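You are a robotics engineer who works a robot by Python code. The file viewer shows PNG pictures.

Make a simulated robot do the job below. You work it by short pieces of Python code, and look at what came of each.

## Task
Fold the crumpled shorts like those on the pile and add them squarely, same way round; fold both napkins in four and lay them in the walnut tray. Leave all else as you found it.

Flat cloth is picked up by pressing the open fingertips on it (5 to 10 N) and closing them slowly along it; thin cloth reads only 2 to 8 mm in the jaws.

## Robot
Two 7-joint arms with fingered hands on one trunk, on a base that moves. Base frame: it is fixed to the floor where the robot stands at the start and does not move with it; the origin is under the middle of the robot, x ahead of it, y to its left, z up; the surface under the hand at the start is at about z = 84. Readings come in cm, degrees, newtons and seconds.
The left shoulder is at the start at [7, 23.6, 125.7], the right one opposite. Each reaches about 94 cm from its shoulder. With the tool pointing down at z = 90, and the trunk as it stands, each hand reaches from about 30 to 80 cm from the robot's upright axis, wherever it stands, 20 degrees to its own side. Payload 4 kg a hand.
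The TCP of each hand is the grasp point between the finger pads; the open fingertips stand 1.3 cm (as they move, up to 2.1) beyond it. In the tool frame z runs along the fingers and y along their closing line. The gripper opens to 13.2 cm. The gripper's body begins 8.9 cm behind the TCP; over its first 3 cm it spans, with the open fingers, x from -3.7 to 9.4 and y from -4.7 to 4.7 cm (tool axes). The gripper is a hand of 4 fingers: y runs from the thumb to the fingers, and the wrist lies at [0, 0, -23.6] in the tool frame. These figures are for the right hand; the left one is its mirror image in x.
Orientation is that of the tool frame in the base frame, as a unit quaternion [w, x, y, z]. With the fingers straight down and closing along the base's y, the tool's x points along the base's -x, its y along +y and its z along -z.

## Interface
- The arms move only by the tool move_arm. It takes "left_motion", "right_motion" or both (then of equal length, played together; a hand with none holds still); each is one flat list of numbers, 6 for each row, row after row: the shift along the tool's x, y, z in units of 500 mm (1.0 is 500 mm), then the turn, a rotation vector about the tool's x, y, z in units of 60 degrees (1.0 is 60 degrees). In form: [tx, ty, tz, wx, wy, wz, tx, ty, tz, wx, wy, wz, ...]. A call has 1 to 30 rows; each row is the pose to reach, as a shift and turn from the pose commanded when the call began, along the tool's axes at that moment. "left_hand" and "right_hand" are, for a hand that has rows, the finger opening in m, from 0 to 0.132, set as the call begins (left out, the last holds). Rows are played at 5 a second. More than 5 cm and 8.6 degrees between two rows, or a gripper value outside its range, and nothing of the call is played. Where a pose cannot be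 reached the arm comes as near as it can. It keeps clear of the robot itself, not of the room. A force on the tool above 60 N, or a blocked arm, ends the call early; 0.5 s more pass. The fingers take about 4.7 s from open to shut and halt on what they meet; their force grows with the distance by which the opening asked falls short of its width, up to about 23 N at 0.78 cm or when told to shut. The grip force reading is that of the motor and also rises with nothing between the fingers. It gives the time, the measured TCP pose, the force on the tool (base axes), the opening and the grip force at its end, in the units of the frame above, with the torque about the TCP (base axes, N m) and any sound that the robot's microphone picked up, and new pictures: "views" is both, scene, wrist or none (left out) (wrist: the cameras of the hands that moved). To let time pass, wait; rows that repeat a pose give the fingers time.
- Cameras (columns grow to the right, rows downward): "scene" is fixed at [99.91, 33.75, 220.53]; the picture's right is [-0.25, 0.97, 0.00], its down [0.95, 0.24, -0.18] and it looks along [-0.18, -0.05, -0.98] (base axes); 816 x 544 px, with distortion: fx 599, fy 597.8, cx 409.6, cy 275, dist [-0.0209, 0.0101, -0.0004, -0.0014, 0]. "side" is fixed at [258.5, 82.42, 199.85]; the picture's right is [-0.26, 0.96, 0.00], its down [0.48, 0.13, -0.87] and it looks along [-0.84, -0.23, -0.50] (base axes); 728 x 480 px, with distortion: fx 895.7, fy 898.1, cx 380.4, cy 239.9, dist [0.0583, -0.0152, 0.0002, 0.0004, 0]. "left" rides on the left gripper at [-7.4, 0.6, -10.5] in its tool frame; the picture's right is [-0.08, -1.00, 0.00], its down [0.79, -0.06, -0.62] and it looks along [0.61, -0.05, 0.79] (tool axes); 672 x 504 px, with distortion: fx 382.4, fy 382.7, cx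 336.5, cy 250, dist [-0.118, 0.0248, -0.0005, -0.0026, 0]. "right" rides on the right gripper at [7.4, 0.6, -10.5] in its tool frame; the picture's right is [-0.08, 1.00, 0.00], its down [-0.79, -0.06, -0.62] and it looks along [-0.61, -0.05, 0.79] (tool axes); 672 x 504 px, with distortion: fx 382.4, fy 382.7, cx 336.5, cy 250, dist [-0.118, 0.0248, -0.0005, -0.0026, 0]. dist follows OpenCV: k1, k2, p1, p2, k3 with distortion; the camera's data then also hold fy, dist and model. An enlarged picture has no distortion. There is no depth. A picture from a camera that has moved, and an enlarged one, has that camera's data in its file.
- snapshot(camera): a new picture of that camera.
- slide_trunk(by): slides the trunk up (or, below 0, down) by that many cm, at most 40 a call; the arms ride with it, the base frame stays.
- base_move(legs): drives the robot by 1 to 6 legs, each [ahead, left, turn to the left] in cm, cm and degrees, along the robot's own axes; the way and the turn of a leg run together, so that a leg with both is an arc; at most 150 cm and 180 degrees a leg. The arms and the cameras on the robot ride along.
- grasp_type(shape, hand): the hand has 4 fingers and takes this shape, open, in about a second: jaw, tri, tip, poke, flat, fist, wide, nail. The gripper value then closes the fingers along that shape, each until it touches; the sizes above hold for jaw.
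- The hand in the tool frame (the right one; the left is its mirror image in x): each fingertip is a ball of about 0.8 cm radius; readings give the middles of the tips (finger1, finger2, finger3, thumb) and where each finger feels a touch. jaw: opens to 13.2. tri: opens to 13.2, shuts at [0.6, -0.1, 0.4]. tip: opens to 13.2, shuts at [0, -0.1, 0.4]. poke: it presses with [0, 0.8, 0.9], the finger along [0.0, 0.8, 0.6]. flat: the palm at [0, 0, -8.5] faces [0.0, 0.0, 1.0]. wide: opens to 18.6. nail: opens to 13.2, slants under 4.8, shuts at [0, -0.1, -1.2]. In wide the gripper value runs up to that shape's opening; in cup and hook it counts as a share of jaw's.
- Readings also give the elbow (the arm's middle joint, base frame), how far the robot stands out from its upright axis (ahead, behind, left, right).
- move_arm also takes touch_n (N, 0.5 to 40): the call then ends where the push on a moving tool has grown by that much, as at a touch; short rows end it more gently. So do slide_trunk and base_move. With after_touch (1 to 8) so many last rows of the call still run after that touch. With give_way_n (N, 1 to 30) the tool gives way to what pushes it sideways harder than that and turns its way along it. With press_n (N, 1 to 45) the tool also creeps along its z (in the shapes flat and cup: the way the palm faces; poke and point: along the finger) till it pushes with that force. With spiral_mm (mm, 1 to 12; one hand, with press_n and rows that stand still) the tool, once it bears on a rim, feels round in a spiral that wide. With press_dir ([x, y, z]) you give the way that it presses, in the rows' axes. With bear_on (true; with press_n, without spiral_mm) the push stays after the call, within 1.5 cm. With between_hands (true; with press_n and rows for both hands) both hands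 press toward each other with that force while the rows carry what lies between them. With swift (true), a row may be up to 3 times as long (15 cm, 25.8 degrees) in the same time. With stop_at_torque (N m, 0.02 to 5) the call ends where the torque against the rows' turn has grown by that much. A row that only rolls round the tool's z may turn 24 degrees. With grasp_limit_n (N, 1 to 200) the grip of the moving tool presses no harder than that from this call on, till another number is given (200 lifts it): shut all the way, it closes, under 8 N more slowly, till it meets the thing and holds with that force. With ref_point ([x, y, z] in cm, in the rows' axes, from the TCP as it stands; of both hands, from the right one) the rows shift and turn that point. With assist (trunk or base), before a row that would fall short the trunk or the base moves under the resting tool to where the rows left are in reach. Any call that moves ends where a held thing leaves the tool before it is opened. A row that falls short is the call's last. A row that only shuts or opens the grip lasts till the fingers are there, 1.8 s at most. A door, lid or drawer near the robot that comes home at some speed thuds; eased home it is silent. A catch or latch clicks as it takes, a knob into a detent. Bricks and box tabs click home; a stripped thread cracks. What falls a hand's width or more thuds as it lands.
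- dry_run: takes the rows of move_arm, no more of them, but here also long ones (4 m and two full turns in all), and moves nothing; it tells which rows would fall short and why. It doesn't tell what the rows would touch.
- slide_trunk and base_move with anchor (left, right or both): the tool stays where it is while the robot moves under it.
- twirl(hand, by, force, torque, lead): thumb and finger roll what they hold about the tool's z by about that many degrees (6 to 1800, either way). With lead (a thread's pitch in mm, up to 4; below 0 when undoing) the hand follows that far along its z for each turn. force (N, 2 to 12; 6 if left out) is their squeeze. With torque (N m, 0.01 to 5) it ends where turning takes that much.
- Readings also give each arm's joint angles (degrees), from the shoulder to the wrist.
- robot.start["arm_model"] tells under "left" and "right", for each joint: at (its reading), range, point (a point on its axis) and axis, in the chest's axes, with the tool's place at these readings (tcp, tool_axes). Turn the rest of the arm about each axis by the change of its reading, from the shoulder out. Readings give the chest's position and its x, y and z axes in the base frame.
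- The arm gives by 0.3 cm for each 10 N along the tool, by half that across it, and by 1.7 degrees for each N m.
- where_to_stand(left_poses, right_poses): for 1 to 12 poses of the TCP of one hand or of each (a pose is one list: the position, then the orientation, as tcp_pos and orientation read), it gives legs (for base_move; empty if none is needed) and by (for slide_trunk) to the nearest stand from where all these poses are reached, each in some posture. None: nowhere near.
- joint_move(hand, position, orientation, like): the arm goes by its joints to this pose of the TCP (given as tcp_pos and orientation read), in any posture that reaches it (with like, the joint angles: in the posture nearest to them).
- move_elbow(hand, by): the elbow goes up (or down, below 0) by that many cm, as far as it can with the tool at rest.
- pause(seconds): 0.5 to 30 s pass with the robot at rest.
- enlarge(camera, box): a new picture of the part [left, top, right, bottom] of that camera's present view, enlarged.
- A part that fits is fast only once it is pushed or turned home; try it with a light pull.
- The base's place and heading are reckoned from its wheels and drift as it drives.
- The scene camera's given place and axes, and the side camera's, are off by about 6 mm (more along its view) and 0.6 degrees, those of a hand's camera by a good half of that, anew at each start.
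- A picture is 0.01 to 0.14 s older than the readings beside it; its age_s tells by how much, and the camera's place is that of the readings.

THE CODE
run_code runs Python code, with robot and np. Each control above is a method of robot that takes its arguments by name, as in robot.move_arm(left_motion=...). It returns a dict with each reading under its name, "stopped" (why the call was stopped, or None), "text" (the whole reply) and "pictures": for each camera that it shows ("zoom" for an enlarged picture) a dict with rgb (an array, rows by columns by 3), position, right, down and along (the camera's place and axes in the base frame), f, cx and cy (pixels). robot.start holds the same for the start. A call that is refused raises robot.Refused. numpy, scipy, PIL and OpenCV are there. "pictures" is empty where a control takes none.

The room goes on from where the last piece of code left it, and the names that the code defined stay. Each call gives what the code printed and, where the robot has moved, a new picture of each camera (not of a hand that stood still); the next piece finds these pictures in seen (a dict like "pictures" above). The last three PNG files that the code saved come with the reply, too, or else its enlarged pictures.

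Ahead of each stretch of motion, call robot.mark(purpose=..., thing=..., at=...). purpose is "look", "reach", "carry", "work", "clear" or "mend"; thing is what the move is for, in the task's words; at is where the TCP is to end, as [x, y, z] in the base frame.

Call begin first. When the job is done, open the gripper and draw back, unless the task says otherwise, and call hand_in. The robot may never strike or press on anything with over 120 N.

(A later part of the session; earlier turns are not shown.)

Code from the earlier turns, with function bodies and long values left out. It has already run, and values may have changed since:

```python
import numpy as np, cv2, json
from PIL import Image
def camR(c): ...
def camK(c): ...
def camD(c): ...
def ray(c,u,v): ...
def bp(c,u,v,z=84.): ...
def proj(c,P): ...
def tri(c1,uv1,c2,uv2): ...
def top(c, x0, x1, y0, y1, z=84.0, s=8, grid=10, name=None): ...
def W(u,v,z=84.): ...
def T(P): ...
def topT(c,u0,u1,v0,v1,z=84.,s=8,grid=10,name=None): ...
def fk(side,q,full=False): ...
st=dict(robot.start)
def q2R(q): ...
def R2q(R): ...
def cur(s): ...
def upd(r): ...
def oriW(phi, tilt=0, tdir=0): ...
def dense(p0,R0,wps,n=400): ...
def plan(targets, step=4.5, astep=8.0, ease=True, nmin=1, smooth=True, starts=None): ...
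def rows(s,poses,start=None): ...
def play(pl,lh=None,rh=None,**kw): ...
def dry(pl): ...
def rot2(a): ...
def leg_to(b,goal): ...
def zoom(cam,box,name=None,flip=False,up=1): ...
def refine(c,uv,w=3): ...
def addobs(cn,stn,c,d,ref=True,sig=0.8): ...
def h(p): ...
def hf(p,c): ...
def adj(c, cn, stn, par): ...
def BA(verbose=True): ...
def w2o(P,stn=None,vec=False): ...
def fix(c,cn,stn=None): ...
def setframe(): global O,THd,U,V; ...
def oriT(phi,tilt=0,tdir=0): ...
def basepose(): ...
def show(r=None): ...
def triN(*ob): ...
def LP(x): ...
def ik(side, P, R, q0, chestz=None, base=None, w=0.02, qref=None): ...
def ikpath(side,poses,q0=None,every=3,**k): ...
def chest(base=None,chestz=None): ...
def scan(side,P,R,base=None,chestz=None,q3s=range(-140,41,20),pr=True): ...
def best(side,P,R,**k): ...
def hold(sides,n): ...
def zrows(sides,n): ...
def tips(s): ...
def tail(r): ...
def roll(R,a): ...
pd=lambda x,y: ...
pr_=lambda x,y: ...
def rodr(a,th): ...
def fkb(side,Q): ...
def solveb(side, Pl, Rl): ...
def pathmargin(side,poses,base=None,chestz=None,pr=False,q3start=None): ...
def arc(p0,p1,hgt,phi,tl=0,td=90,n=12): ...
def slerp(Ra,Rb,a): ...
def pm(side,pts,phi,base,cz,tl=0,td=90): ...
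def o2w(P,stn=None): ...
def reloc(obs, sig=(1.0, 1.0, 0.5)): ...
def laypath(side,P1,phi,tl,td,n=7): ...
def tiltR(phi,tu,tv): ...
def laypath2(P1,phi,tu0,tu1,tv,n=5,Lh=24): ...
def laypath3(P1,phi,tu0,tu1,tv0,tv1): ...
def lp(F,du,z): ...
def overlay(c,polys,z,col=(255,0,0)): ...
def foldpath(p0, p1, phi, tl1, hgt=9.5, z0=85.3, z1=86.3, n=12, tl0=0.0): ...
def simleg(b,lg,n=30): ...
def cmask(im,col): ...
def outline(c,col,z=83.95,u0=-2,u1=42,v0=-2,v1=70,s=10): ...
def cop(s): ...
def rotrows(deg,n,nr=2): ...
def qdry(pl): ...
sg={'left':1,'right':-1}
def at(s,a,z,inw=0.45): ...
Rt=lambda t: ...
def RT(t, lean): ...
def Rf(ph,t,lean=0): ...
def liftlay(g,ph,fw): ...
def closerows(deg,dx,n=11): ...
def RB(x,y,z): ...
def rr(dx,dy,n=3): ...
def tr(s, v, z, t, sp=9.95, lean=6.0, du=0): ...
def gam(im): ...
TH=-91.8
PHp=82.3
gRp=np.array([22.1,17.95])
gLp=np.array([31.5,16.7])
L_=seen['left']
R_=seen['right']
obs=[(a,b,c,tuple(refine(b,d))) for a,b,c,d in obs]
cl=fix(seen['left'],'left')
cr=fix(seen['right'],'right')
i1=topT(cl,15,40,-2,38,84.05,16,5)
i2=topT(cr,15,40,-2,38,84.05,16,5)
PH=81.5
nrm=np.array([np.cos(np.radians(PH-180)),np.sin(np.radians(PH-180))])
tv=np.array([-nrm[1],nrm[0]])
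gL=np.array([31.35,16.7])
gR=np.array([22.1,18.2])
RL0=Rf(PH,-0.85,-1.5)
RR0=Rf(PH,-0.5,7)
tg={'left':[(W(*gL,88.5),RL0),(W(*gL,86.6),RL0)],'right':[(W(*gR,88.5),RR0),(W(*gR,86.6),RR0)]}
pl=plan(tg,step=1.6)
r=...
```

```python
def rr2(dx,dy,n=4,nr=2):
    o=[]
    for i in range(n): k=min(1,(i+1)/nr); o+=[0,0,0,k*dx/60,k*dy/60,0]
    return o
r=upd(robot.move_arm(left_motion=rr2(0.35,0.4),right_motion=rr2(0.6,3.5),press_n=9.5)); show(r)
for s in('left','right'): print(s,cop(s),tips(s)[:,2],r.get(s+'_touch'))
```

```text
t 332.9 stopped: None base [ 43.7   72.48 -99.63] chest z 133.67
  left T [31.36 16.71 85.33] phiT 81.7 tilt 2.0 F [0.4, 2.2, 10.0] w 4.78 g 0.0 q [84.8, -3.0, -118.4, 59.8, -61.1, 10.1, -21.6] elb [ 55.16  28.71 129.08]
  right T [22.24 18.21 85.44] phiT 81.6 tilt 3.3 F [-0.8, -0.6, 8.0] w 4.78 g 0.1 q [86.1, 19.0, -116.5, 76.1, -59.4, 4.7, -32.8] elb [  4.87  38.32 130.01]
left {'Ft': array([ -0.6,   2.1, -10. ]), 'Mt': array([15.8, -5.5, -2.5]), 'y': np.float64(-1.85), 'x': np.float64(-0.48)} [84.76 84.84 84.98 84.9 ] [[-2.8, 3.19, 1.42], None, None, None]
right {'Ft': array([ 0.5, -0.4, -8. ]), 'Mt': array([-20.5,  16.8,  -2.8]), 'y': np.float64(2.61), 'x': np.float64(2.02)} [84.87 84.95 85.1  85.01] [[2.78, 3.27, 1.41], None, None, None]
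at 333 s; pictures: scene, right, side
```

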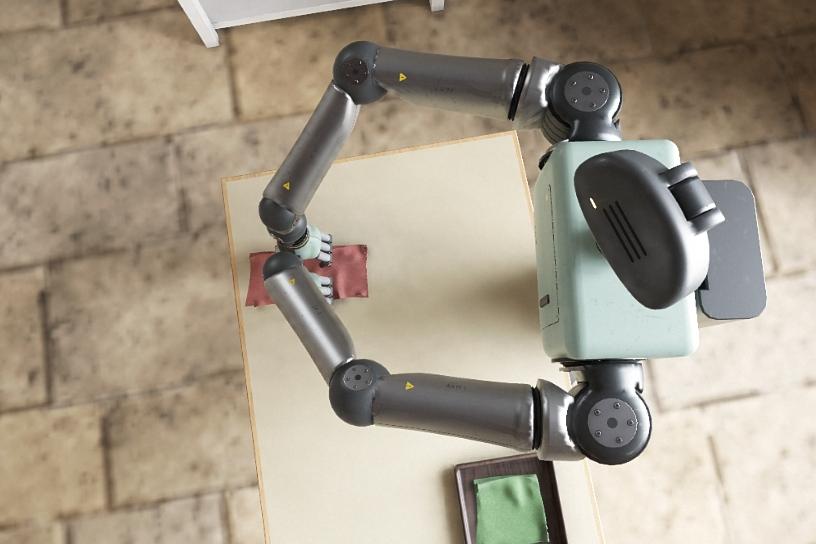

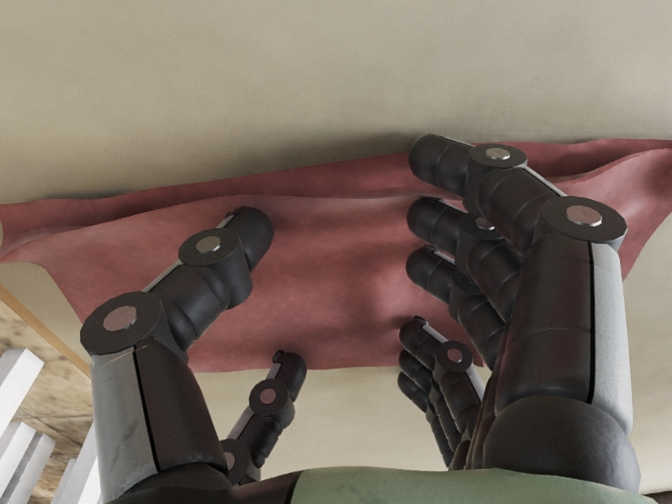

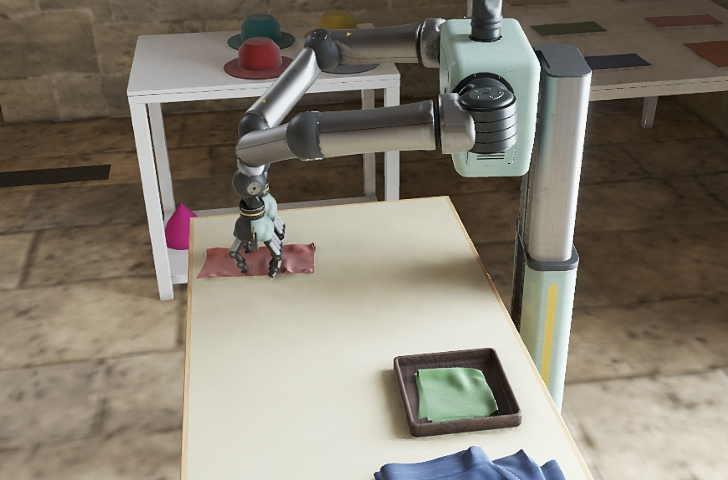

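```python
r=upd(robot.move_arm(left_motion=rr(0.5,-0.4,2),right_motion=rr(-0.15,1.2,2),press_n=9.5)); print(r['stopped'])
for s in('left','right'): print(s,cop(s),tips(s)[:,2],r.get(s+'_touch'))
ok=lambda s:(-1.5<cop(s)['y']<1.8) and abs(cop(s)['x'])<0.35+0.7*2.8*(cop(s)['y']+3.5)/6.7
if not r['stopped'] and ok('left') and ok('right'):
    r=upd(robot.move_arm(**zrows(['left','right'],12),left_hand=0,right_hand=0,press_n=9,grasp_limit_n=11)); show(r)
    for s in('left','right'): print(s,cop(s),st[s+'_fingertips'],r.get(s+'_touch'))
zoom('side',[190,205,330,290],'a.png',up=2)
```

```text
None
left {'Ft': array([-0.4,  2.1, -9.3]), 'Mt': array([17.7, -0.9,  0.4]), 'y': np.float64(-2.2), 'x': np.float64(-0.05)} [84.79 84.84 84.96 84.95] None
right {'Ft': array([ 0.3, -0.4, -7.6]), 'Mt': array([-18.6,   9. ,  -1.2]), 'y': np.float64(2.51), 'x': np.float64(1.12)} [84.88 84.81 85.02 84.99] None
at 334 s; pictures: scene, side, a.png
```

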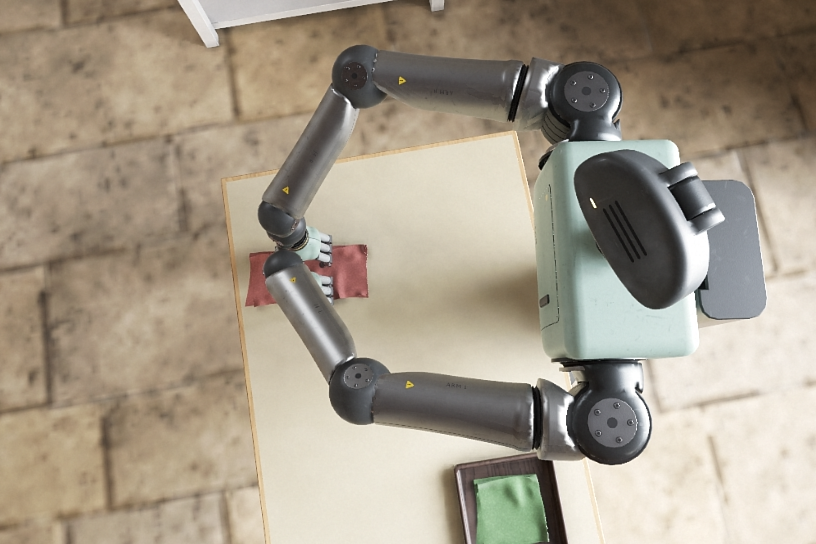

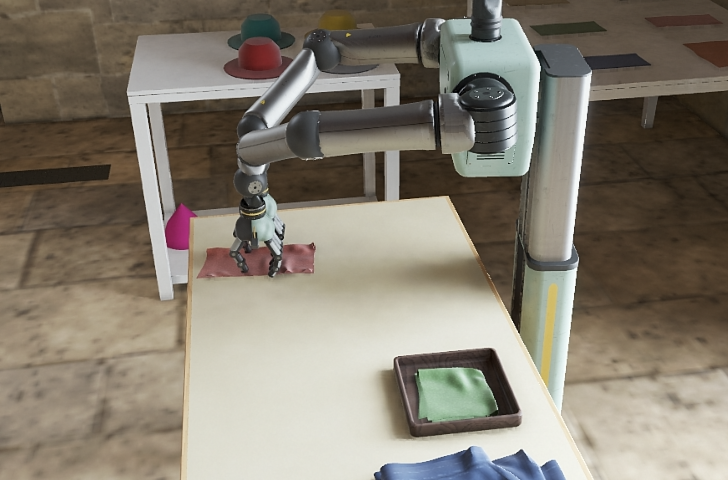

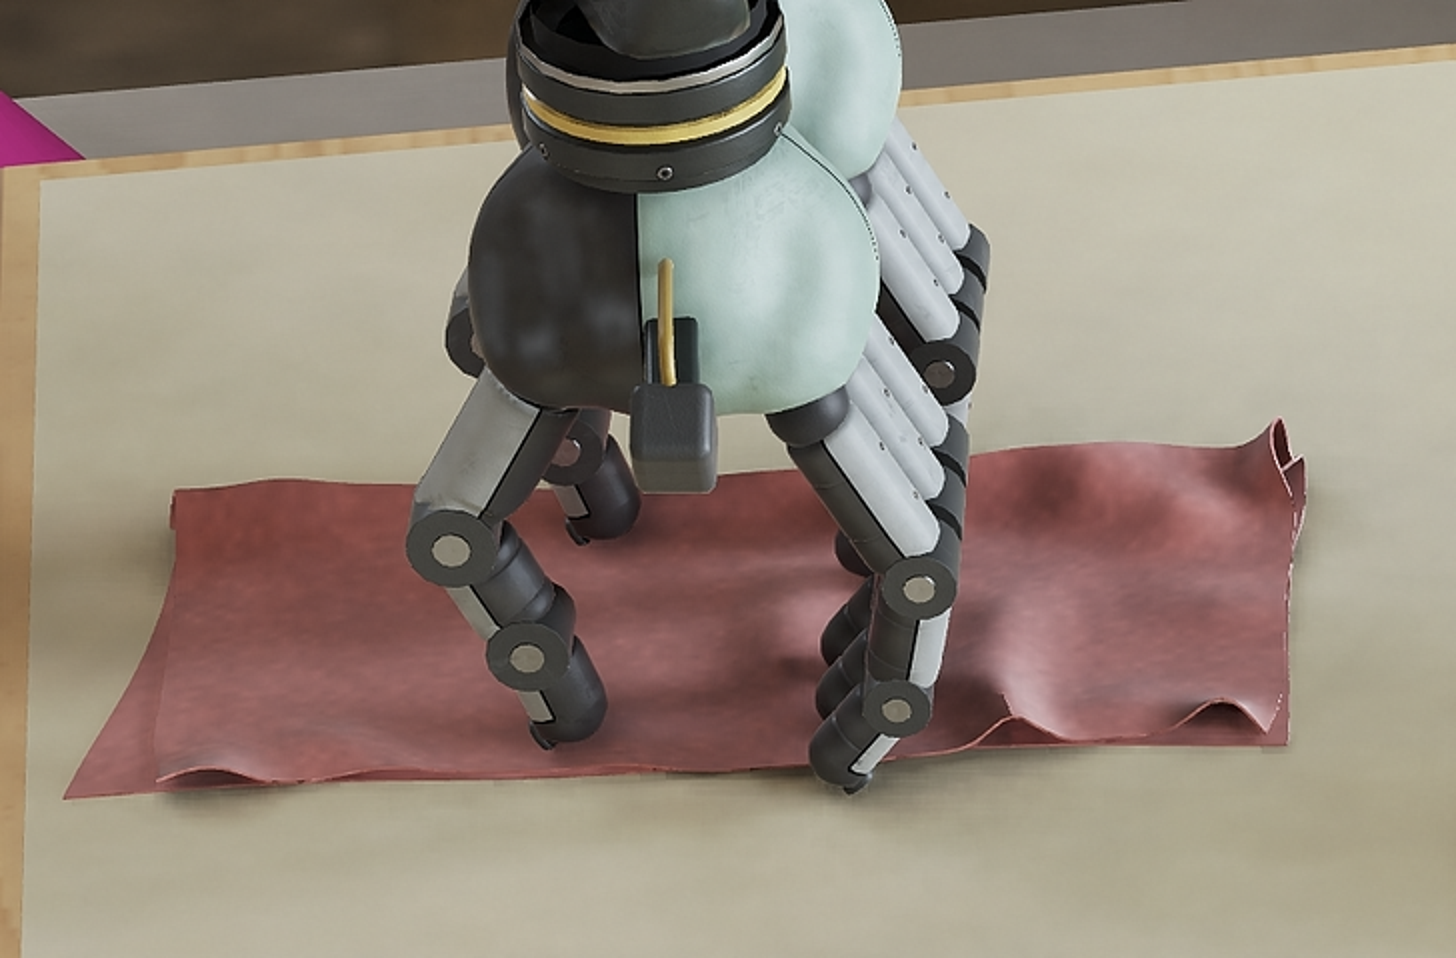

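```python
r=upd(robot.move_arm(left_motion=rr(0.55,0,2),right_motion=rr(-0.6,0,2),press_n=9.5)); print(r['stopped'])
for s in('left','right'): print(s,cop(s),tips(s)[:,2],r.get(s+'_touch'))
if not r['stopped'] and all(-1.9<cop(s)['y']<2.0 for s in sg):
    r=upd(robot.move_arm(**zrows(['left','right'],12),left_hand=0,right_hand=0,press_n=9,grasp_limit_n=11)); show(r)
    for s in('left','right'): print(s,cop(s),st[s+'_fingertips'],r.get(s+'_touch'))
zoom('side',[190,205,330,290],'a.png',up=2)
```

```text
None
left {'Ft': array([ 0.3,  1.7, -8.7]), 'Mt': array([-5.4, -3.3, -1.1]), 'y': np.float64(0.37), 'x': np.float64(-0.43)} [84.74 84.8  84.92 84.94] [[-2.84, 3.21, 1.36], None, None, None]
right {'Ft': array([-0.4, -0.4, -9.1]), 'Mt': array([-14.1,  12.1,   1.6]), 'y': np.float64(1.61), 'x': np.float64(1.38)} [84.87 84.97 85.   84.94] None
t 339.7 stopped: None base [ 43.7   72.48 -99.63] chest z 133.67
  left T [31.29 16.71 85.28] phiT 81.8 tilt 1.5 F [0.0, 0.2, 9.2] w 0.02 g 10.4 q [84.8, -3.1, -118.4, 60.6, -61.1, 8.6, -20.8] elb [ 55.06  28.75 129.1 ]
  right T [22.37 18.12 85.33] phiT 81.7 tilt 2.3 F [1.3, 0.1, 8.1] w 0.12 g 10.6 q [86.0, 17.8, -116.8, 74.9, -60.2, 4.9, -32.8] elb [  5.52  38.06 129.9 ]
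left {'Ft': array([ 0.2,  0.1, -9.2]), 'Mt': array([5.4, 3.3, 1.1]), 'y': np.float64(-0.6), 'x': np.float64(0.34)} [[-2.25, -0.24, 0.26], [0.02, 0.71, 0.5], [2.27, -0.07, 0.48], [0.02, -1.16, 0.32]] None
right {'Ft': array([-1.6, -0.1, -8. ]), 'Mt': array([ 9.1,  0.1, -2.4]), 'y': np.float64(-1.12), 'x': np.float64(0.28)} [[2.28, -0.06, 0.37], [-0.11, 0.73, 0.51], [-2.35, -0.09, 0.48], [-0.01, -1.23, 0.28]] None
at 340 s; pictures: scene, right, left, side, a.png
```

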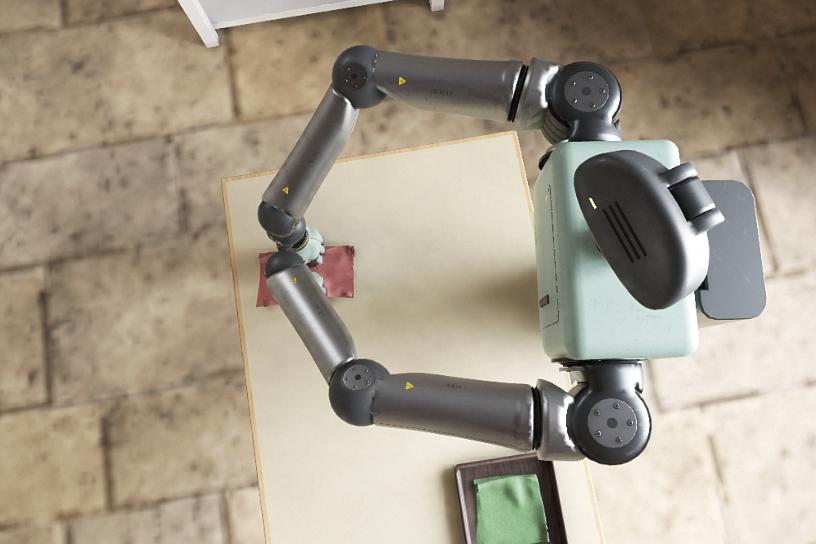

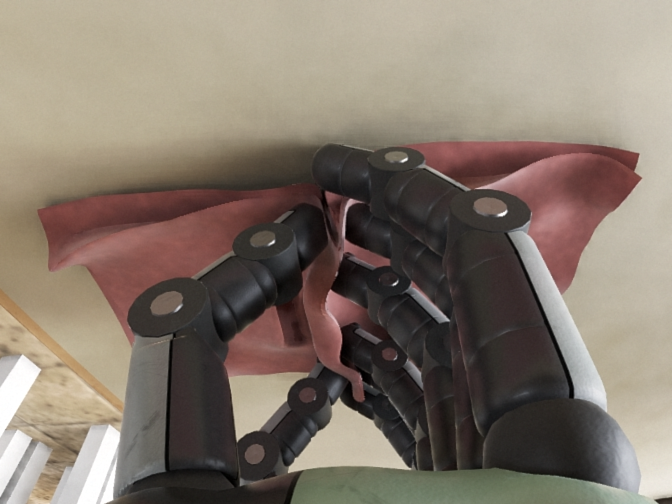

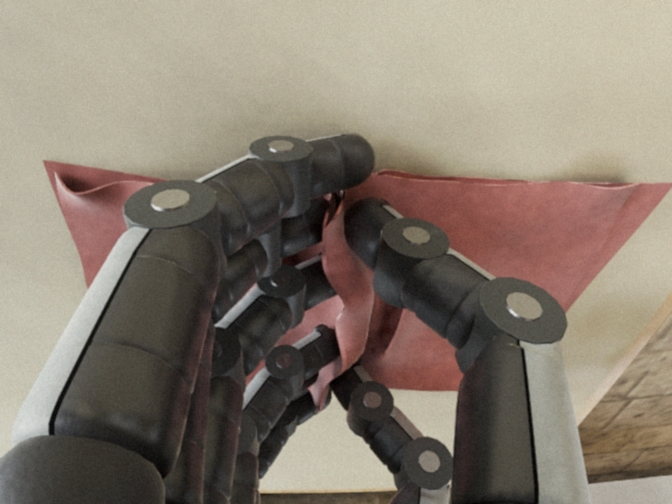

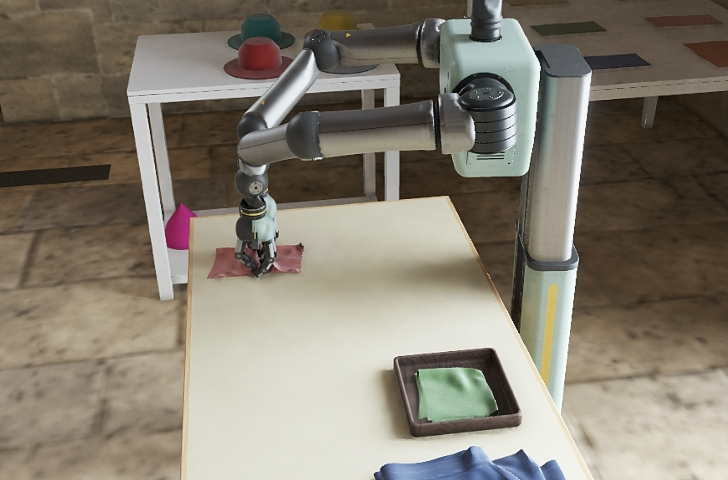

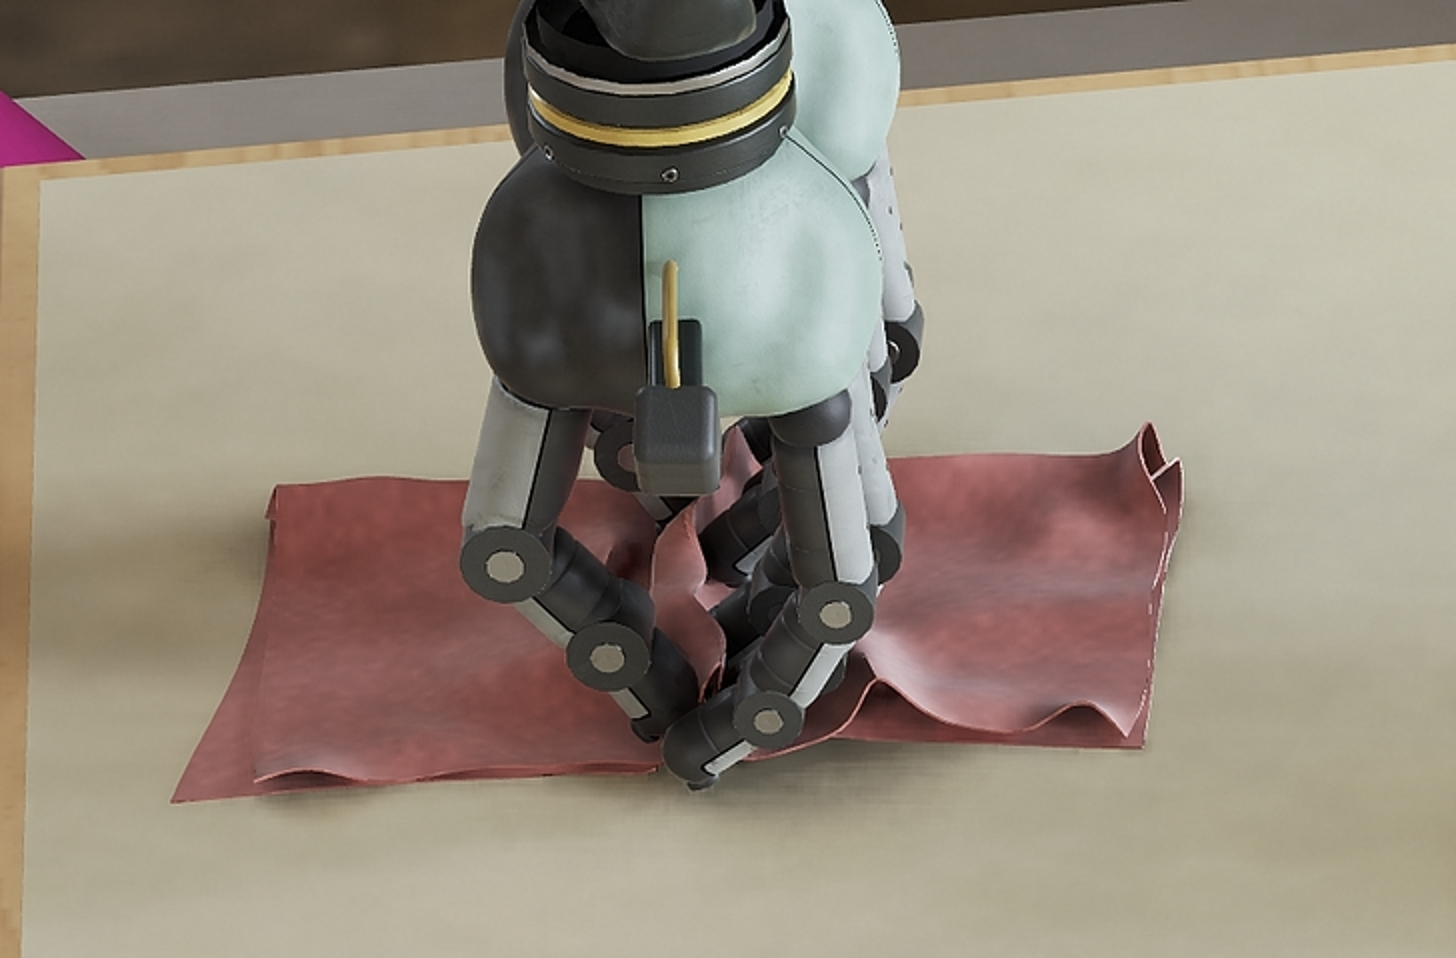

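```python
g0={s:T(cur(s)[0])[:2] for s in('left','right')}; LEAN={'left':-6,'right':6}
robot.mark(purpose='work',thing='pink napkin',at=LP(RB(54.5,-4.5,103)))
tg={s:[(at(s,0,90.5,0.05),Rf(PH,0,LEAN[s]*0.8))] for s in g0}
r=play(plan(tg,step=1.5)); show(r)
zoom('side',[190,195,330,290],'a.png',up=2)
```

```text
t 341.2 stopped: None base [ 43.7   72.48 -99.63] chest z 133.66
  left T [31.28 16.7  90.07] phiT 81.7 tilt 4.8 F [-1.0, 0.0, 0.1] w 0.0 g 10.9 q [89.2, 2.4, -113.9, 68.8, -62.7, 9.4, -19.5] elb [ 58.16  27.61 132.  ]
  right T [22.33 18.14 90.12] phiT 81.4 tilt 4.7 F [1.0, 0.5, 0.1] w 0.0 g 11.1 q [90.2, 22.2, -113.5, 81.7, -62.8, 5.8, -30.8] elb [  3.11  39.01 132.59]
at 341 s; pictures: scene, right, left, side, a.png
```

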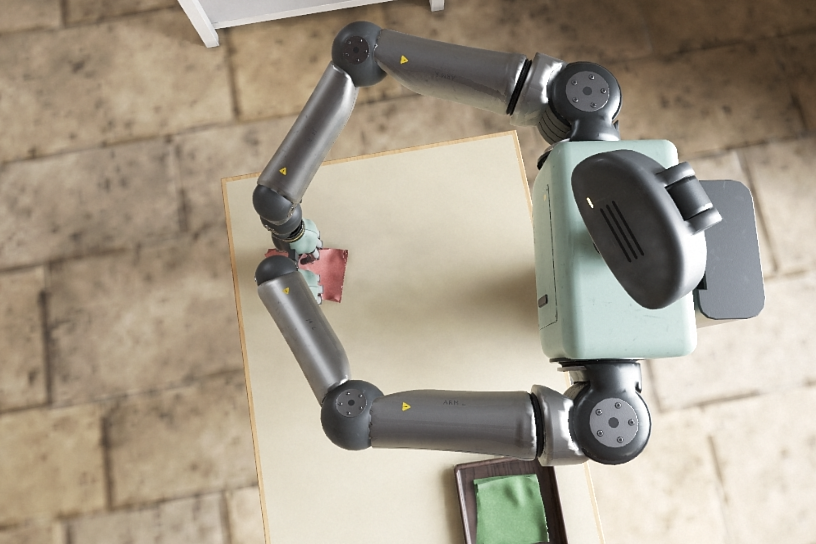

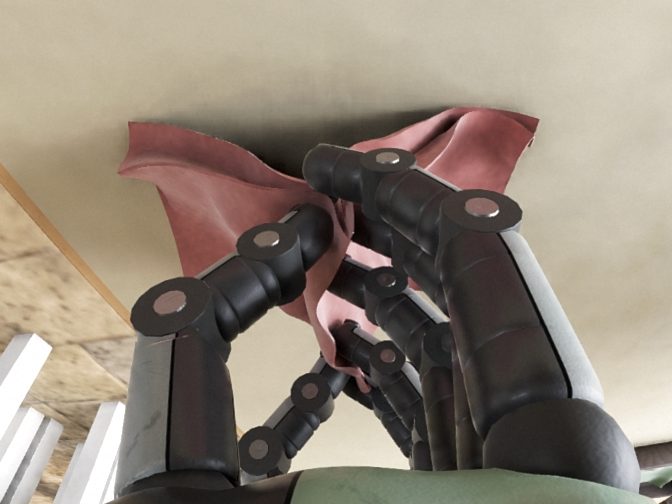

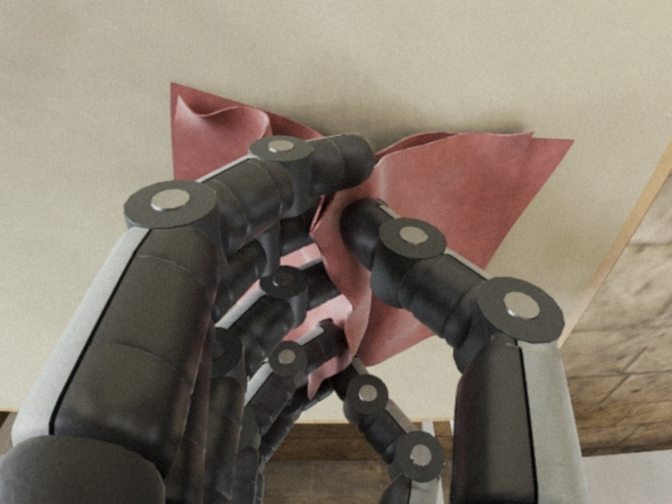

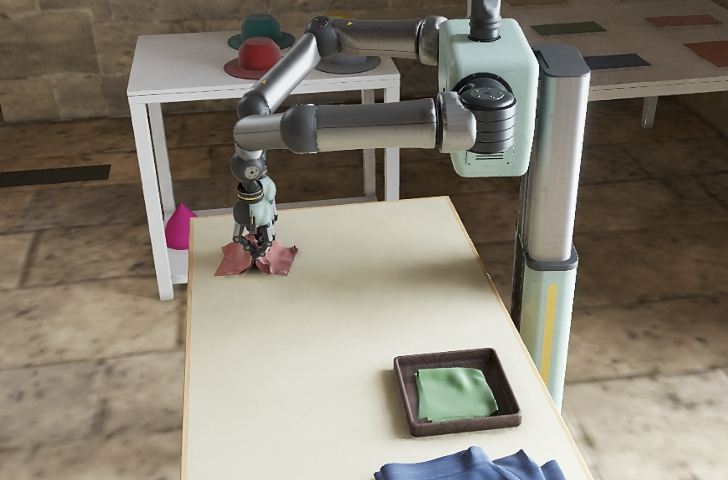

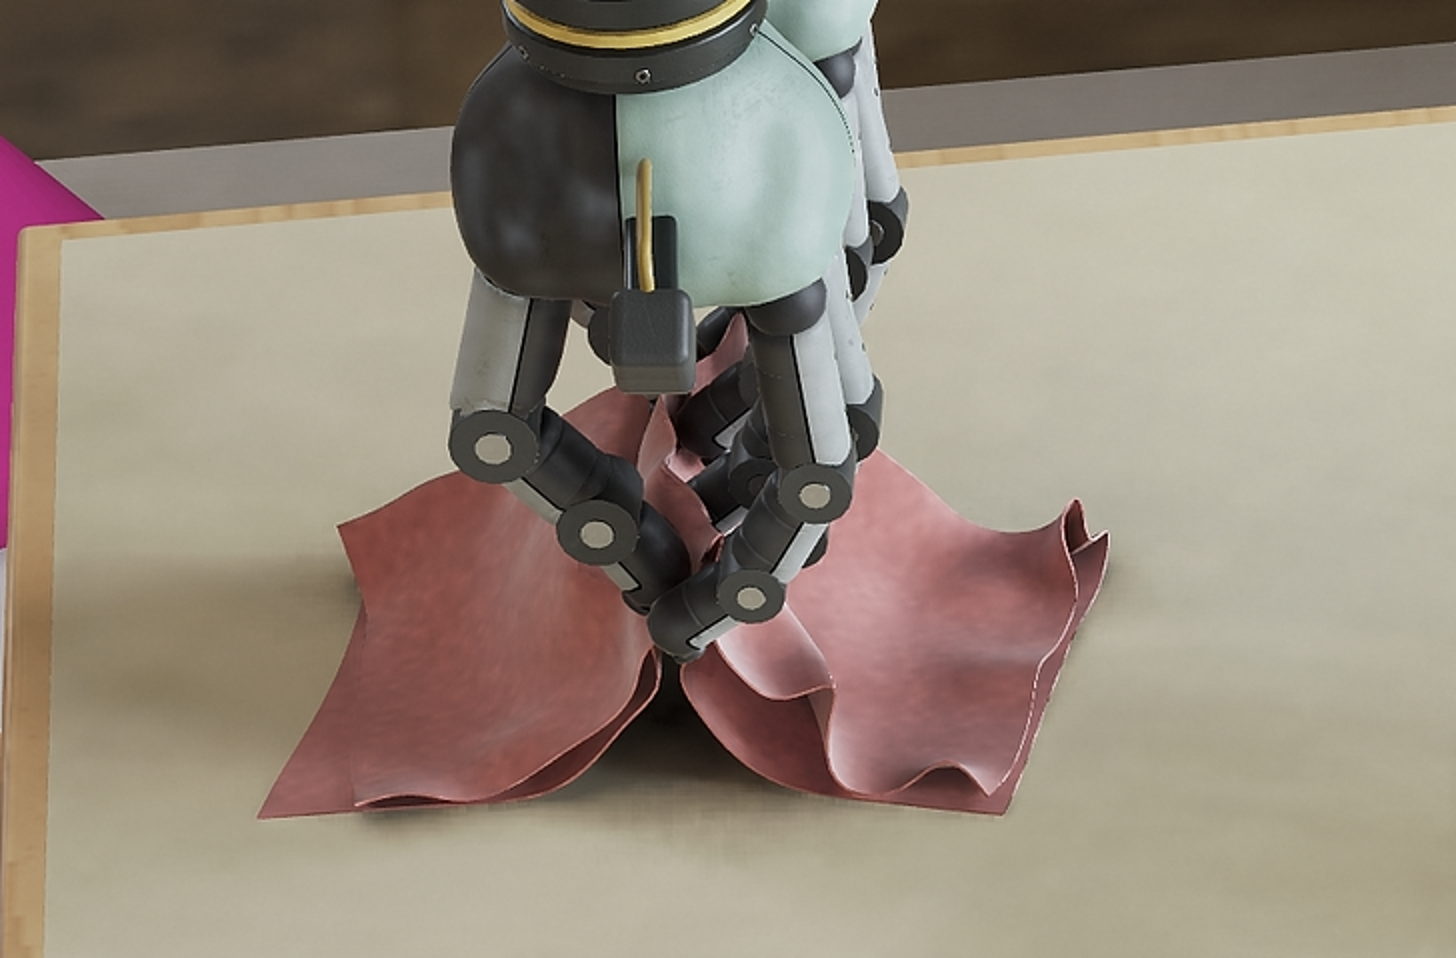

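```python
hb=basepose()[2]; SP=9.0
tg={s:[(at(s,0,97,0.05),Rf(PH,0,LEAN[s])),(RB(56,sg[s]*SP/2,103),Rf(hb+180,0,LEAN[s]*1.1))] for s in g0}
pl=plan(tg,step=1.8); print(qdry(pl)[:40])
r=play(pl); show(r)
zoom('side',[200,175,340,300],'a.png',up=2)
```

```text
every row is in reach
left fingertips at
t 344.0 stopped: None base [ 43.7   72.48 -99.63] chest z 133.26
  left T [ 38.86  16.52 102.95] phiT 80.1 tilt 6.8 F [-1.4, -0.3, 0.1] w 0.0 g 11.5 q [102.8, 19.6, -107.4, 89.8, -70.2, 14.0, -18.5] elb [ 68.45  27.54 139.9 ]
  right T [ 29.88  17.98 102.97] phiT 80.3 tilt 6.4 F [1.1, 0.7, 0.1] w 0.0 g 10.9 q [103.7, 16.9, -109.0, 88.1, -69.4, 15.5, -18.2] elb [  6.26  38.31 140.4 ]
at 344 s; pictures: scene, right, left, side, a.png
```

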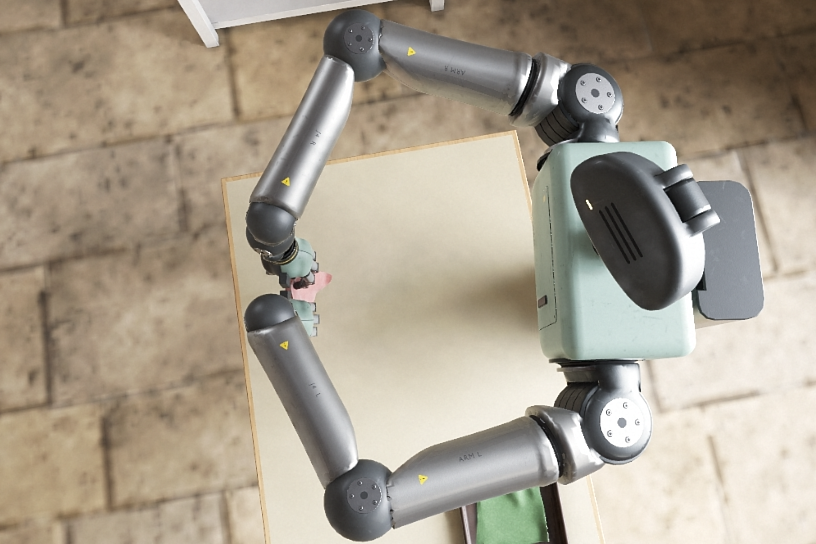

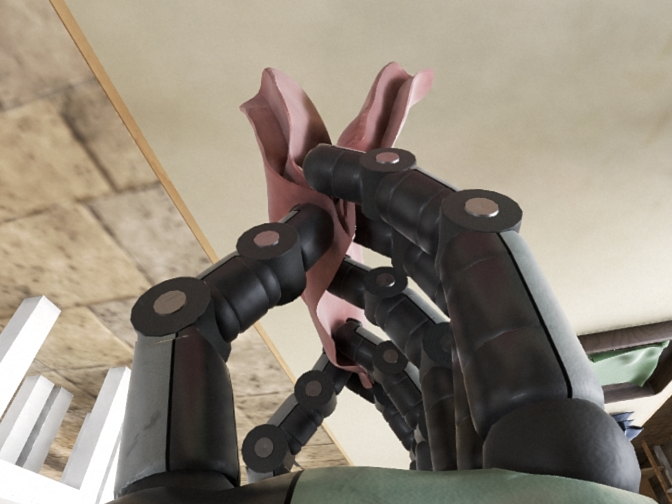

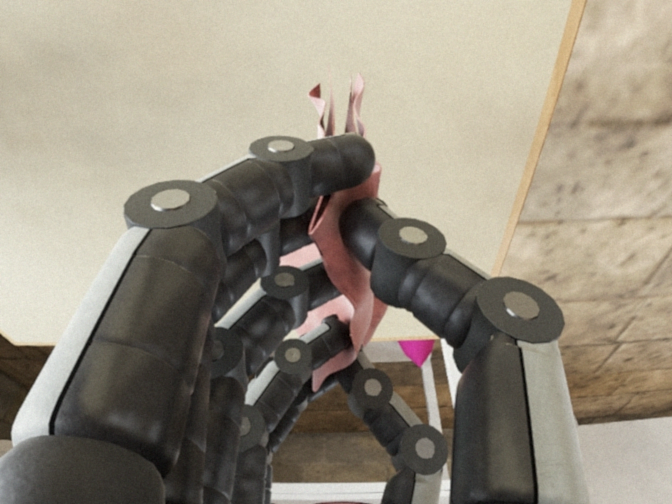

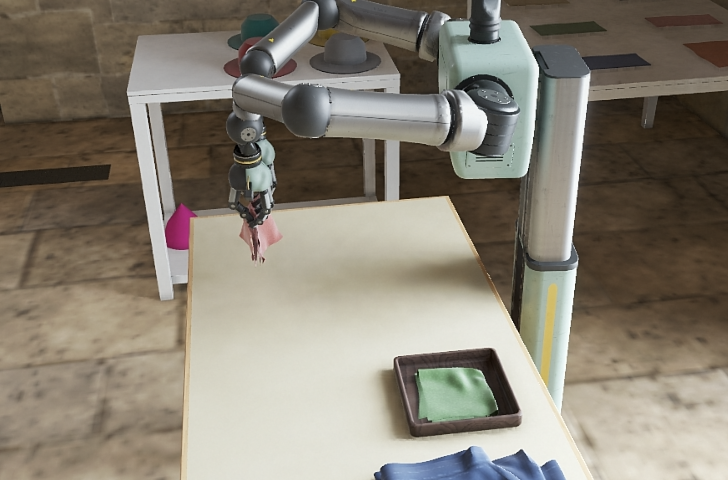

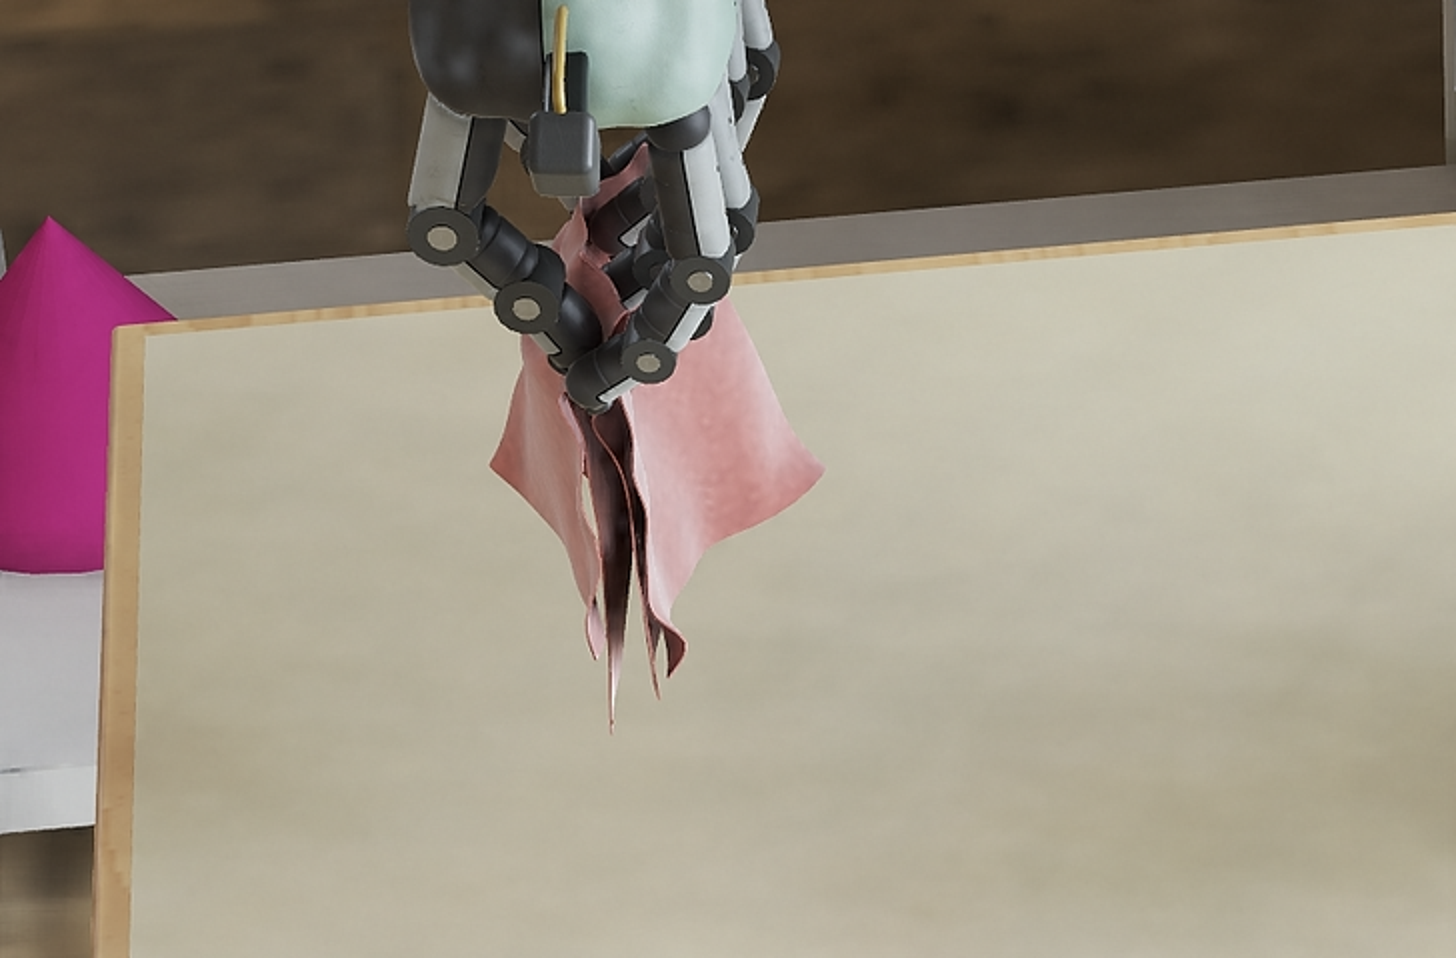

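```python
sdz=zoom('side',[200,175,340,300]); cs=fix(sdz,'side'); cl=fix(seen['left'],'left'); cr=fix(seen['right'],'right')
cP=(T(cur('left')[0])+T(cur('right')[0]))/2
for k,ob in {'closed near':((cs,h((825,468))),(cr,(433,72))),'closed far':((cs,h((490,465))),(cr,(239,108))),'near top':((cs,h((668,678))),(cl,(320,84))),'near bot':((cs,h((659,698))),(cl,(331,86))),'far bot':((cs,h((611,735))),(cl,(352,80))),'far top':((cs,h((595,660))),(cl,(360,73)))}.items():
    P,e=triN(*ob); d=P-cP; print(k,np.round(rot2(-hb)@d[:2],1),round(d[2],1),e)
b0=np.array(basepose()); l=leg_to(b0,np.array([88.0,92.7,TH])); print(np.round(l,1))
robot.mark(purpose='carry',thing='pink napkin',at=LP(tr('right',57.6,88,16,9.0,6.5,1.6)[0]))
r=upd(robot.base_move(legs=[l])); tail(r); show(r)
zoom('side',[320,270,520,440],'a.png',up=2)
```

```text
closed near [-5.3 -5.7] -10.8 [0.07 0.07]
closed far [ 5.2 -4.9] -10.2 [0.04 0.04]
near top [-1.2  4.3] -12.5 [0.05 0.05]
near bot [-0.7  3.8] -13.5 [0.16 0.16]
far bot [0.7 3.8] -14.8 [0.03 0.03]
far top [0.8 5.6] -11.0 [0.11 0.11]
[-24.5  42.1   7.8]
t 347.8 stopped: None base [ 88.84  92.92 -92.63] chest z 133.27
  left T [ 91.09  36.44 102.91] phiT 87.5 tilt 6.6 F [-1.3, -0.3, 0.0] w 0.0 g 11.0 q [102.8, 19.3, -107.5, 89.5, -70.4, 14.2, -18.6] elb [119.08  51.21 139.9 ]
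  right T [ 82.05  36.77 102.87] phiT 87.8 tilt 6.6 F [0.9, 0.7, 0.2] w 0.0 g 10.5 q [103.6, 17.0, -108.9, 88.0, -69.2, 15.7, -18.3] elb [ 56.05  53.92 140.32]
at 348 s; pictures: scene, right, left, side, a.png
```

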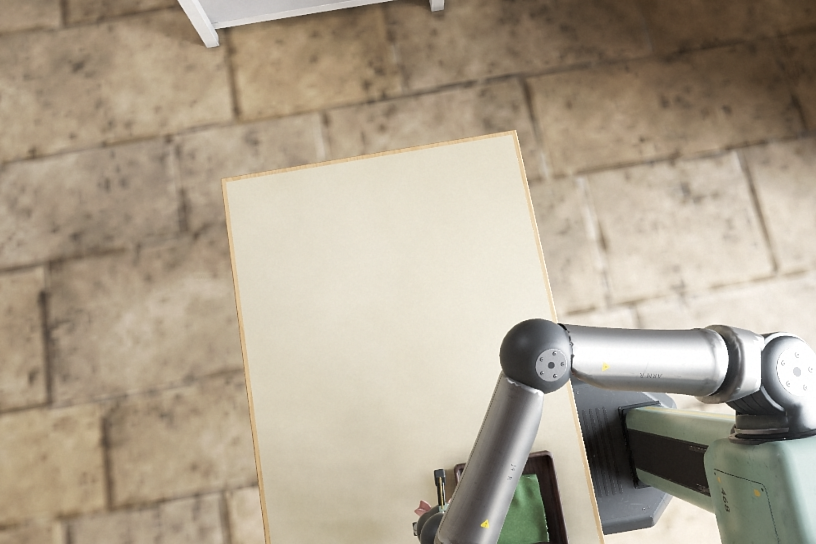

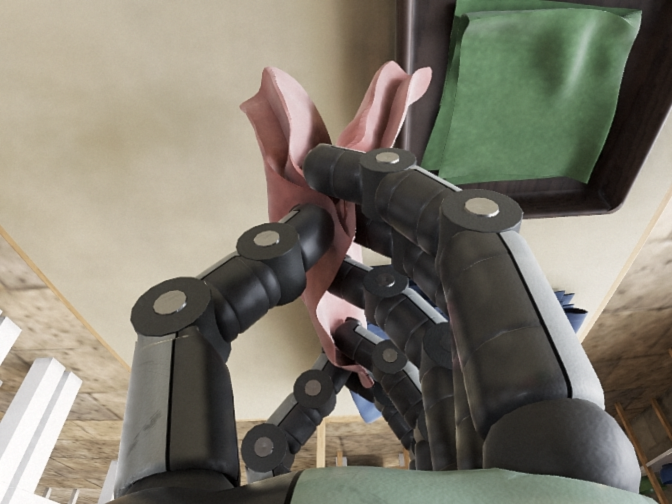

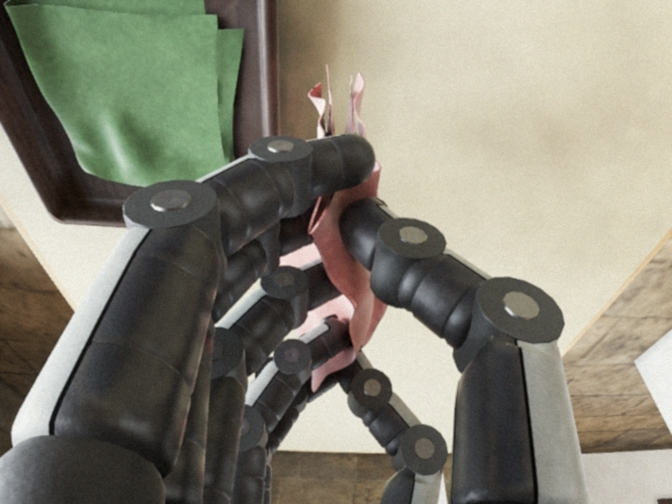

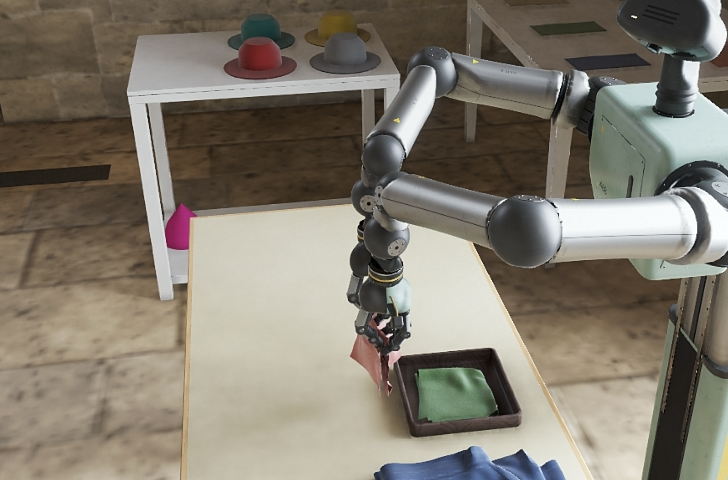

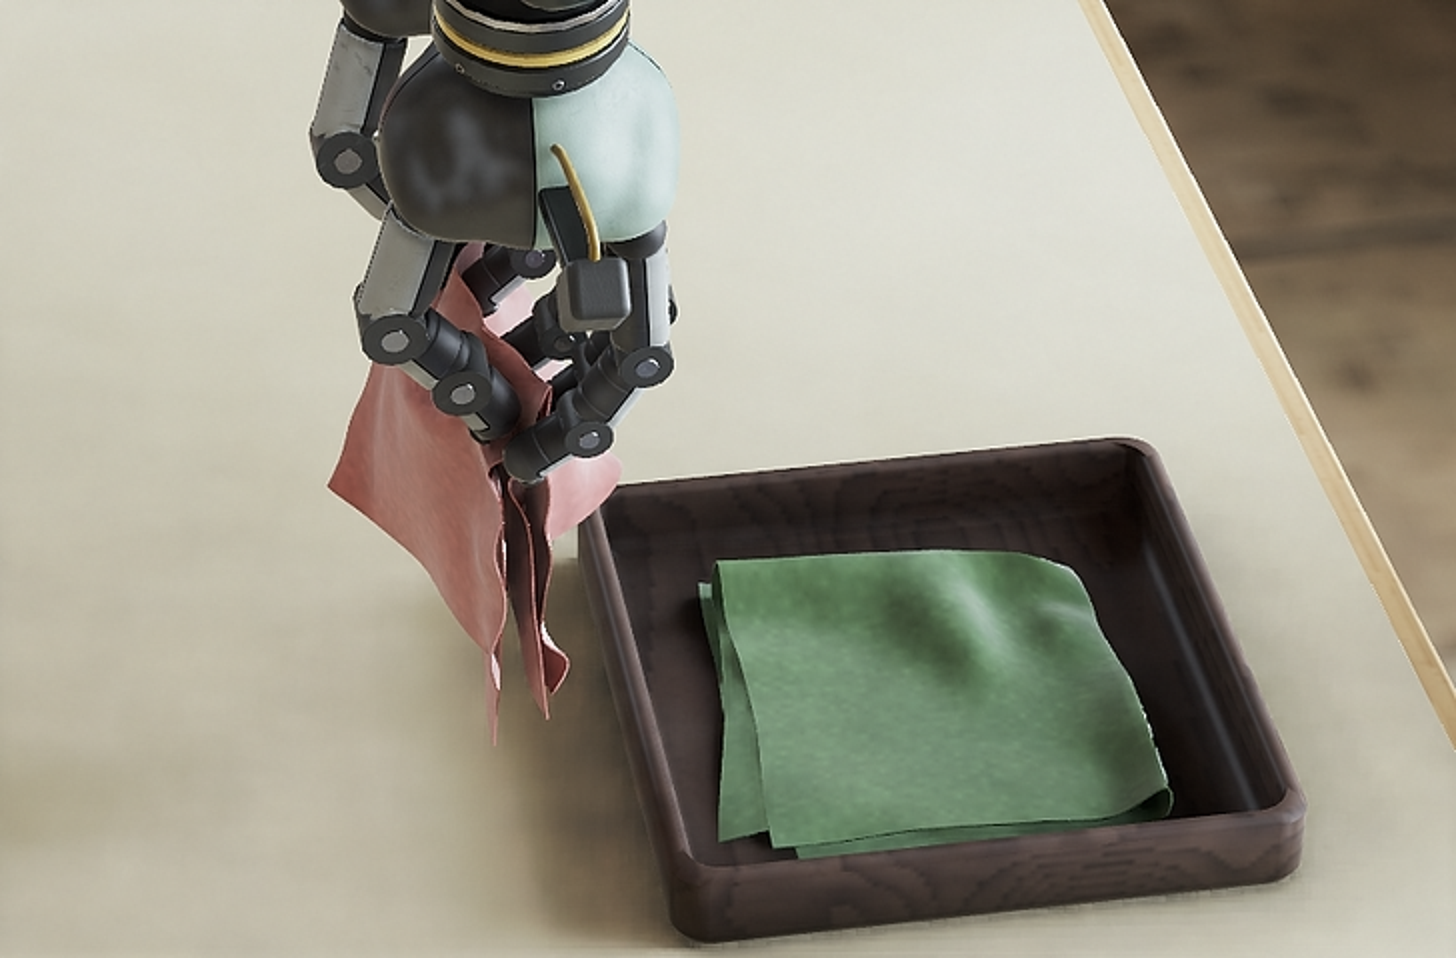

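```python
L_=seen['left']; R_=seen['right']
obs=[('left',L_,'n1',(217,14)),('left',L_,'n2',(243,29)),('right',R_,'n5',(641,10)),('right',R_,'n6',(587,183)),('right',R_,'n3',(465,12))]
reloc(obs,sig=(2,2,1.0)); show()
DU=1.6
ks=[(35.9,100.6,0),(36.1,98.6,0),(37.2,97.2,0),(40.3,96.6,1),(44,95.8,3),(48,94.0,7)]
tg={s:[tr(s,*k,9.0,6.6,DU) for k in ks] for s in sg}
pl=plan(tg,step=1.3); print(len(pl['left']),qdry(pl)[:40])
r=play(pl); show(r)
zoom('side',[345,300,535,445],'a.png',up=2)
```

```text
reloc change [-1.58  0.41 -0.29] res cm [-0.03 -0.02 -0.08  0.06  0.27 -0.1  -0.01  0.2  -0.13 -0.15]
t 347.8 stopped: None base [ 87.57  93.95 -92.91] chest z 133.27
  left T [ 89.54  37.46 102.91] phiT 87.2 tilt 6.6 F [-1.3, -0.3, 0.0] w 0.0 g 11.0 q [102.8, 19.3, -107.5, 89.5, -70.4, 14.2, -18.6] elb [117.6   52.09 139.9 ]
  right T [ 80.51  37.84 102.87] phiT 87.5 tilt 6.6 F [0.9, 0.7, 0.2] w 0.0 g 10.5 q [103.6, 17.0, -108.9, 88.0, -69.2, 15.7, -18.3] elb [ 54.59  55.11 140.32]
16 every row is in reach
left fingertips at
t 352.3 stopped: None base [ 87.59  93.96 -92.91] chest z 133.44
  left T [91.37 47.92 94.04] phiT 88.5 tilt 9.6 F [-0.9, -0.4, 0.2] w 0.0 g 11.3 q [94.3, 26.2, -111.3, 115.3, -63.6, -11.5, -2.4] elb [121.68  52.61 134.8 ]
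  right T [82.39 48.14 94.11] phiT 87.8 tilt 9.3 F [0.5, 0.5, 0.2] w 0.0 g 10.9 q [95.0, 20.0, -111.7, 111.7, -63.1, -9.7, -1.5] elb [ 52.82  54.98 135.3 ]
at 352 s; pictures: scene, right, left, side, a.png
```

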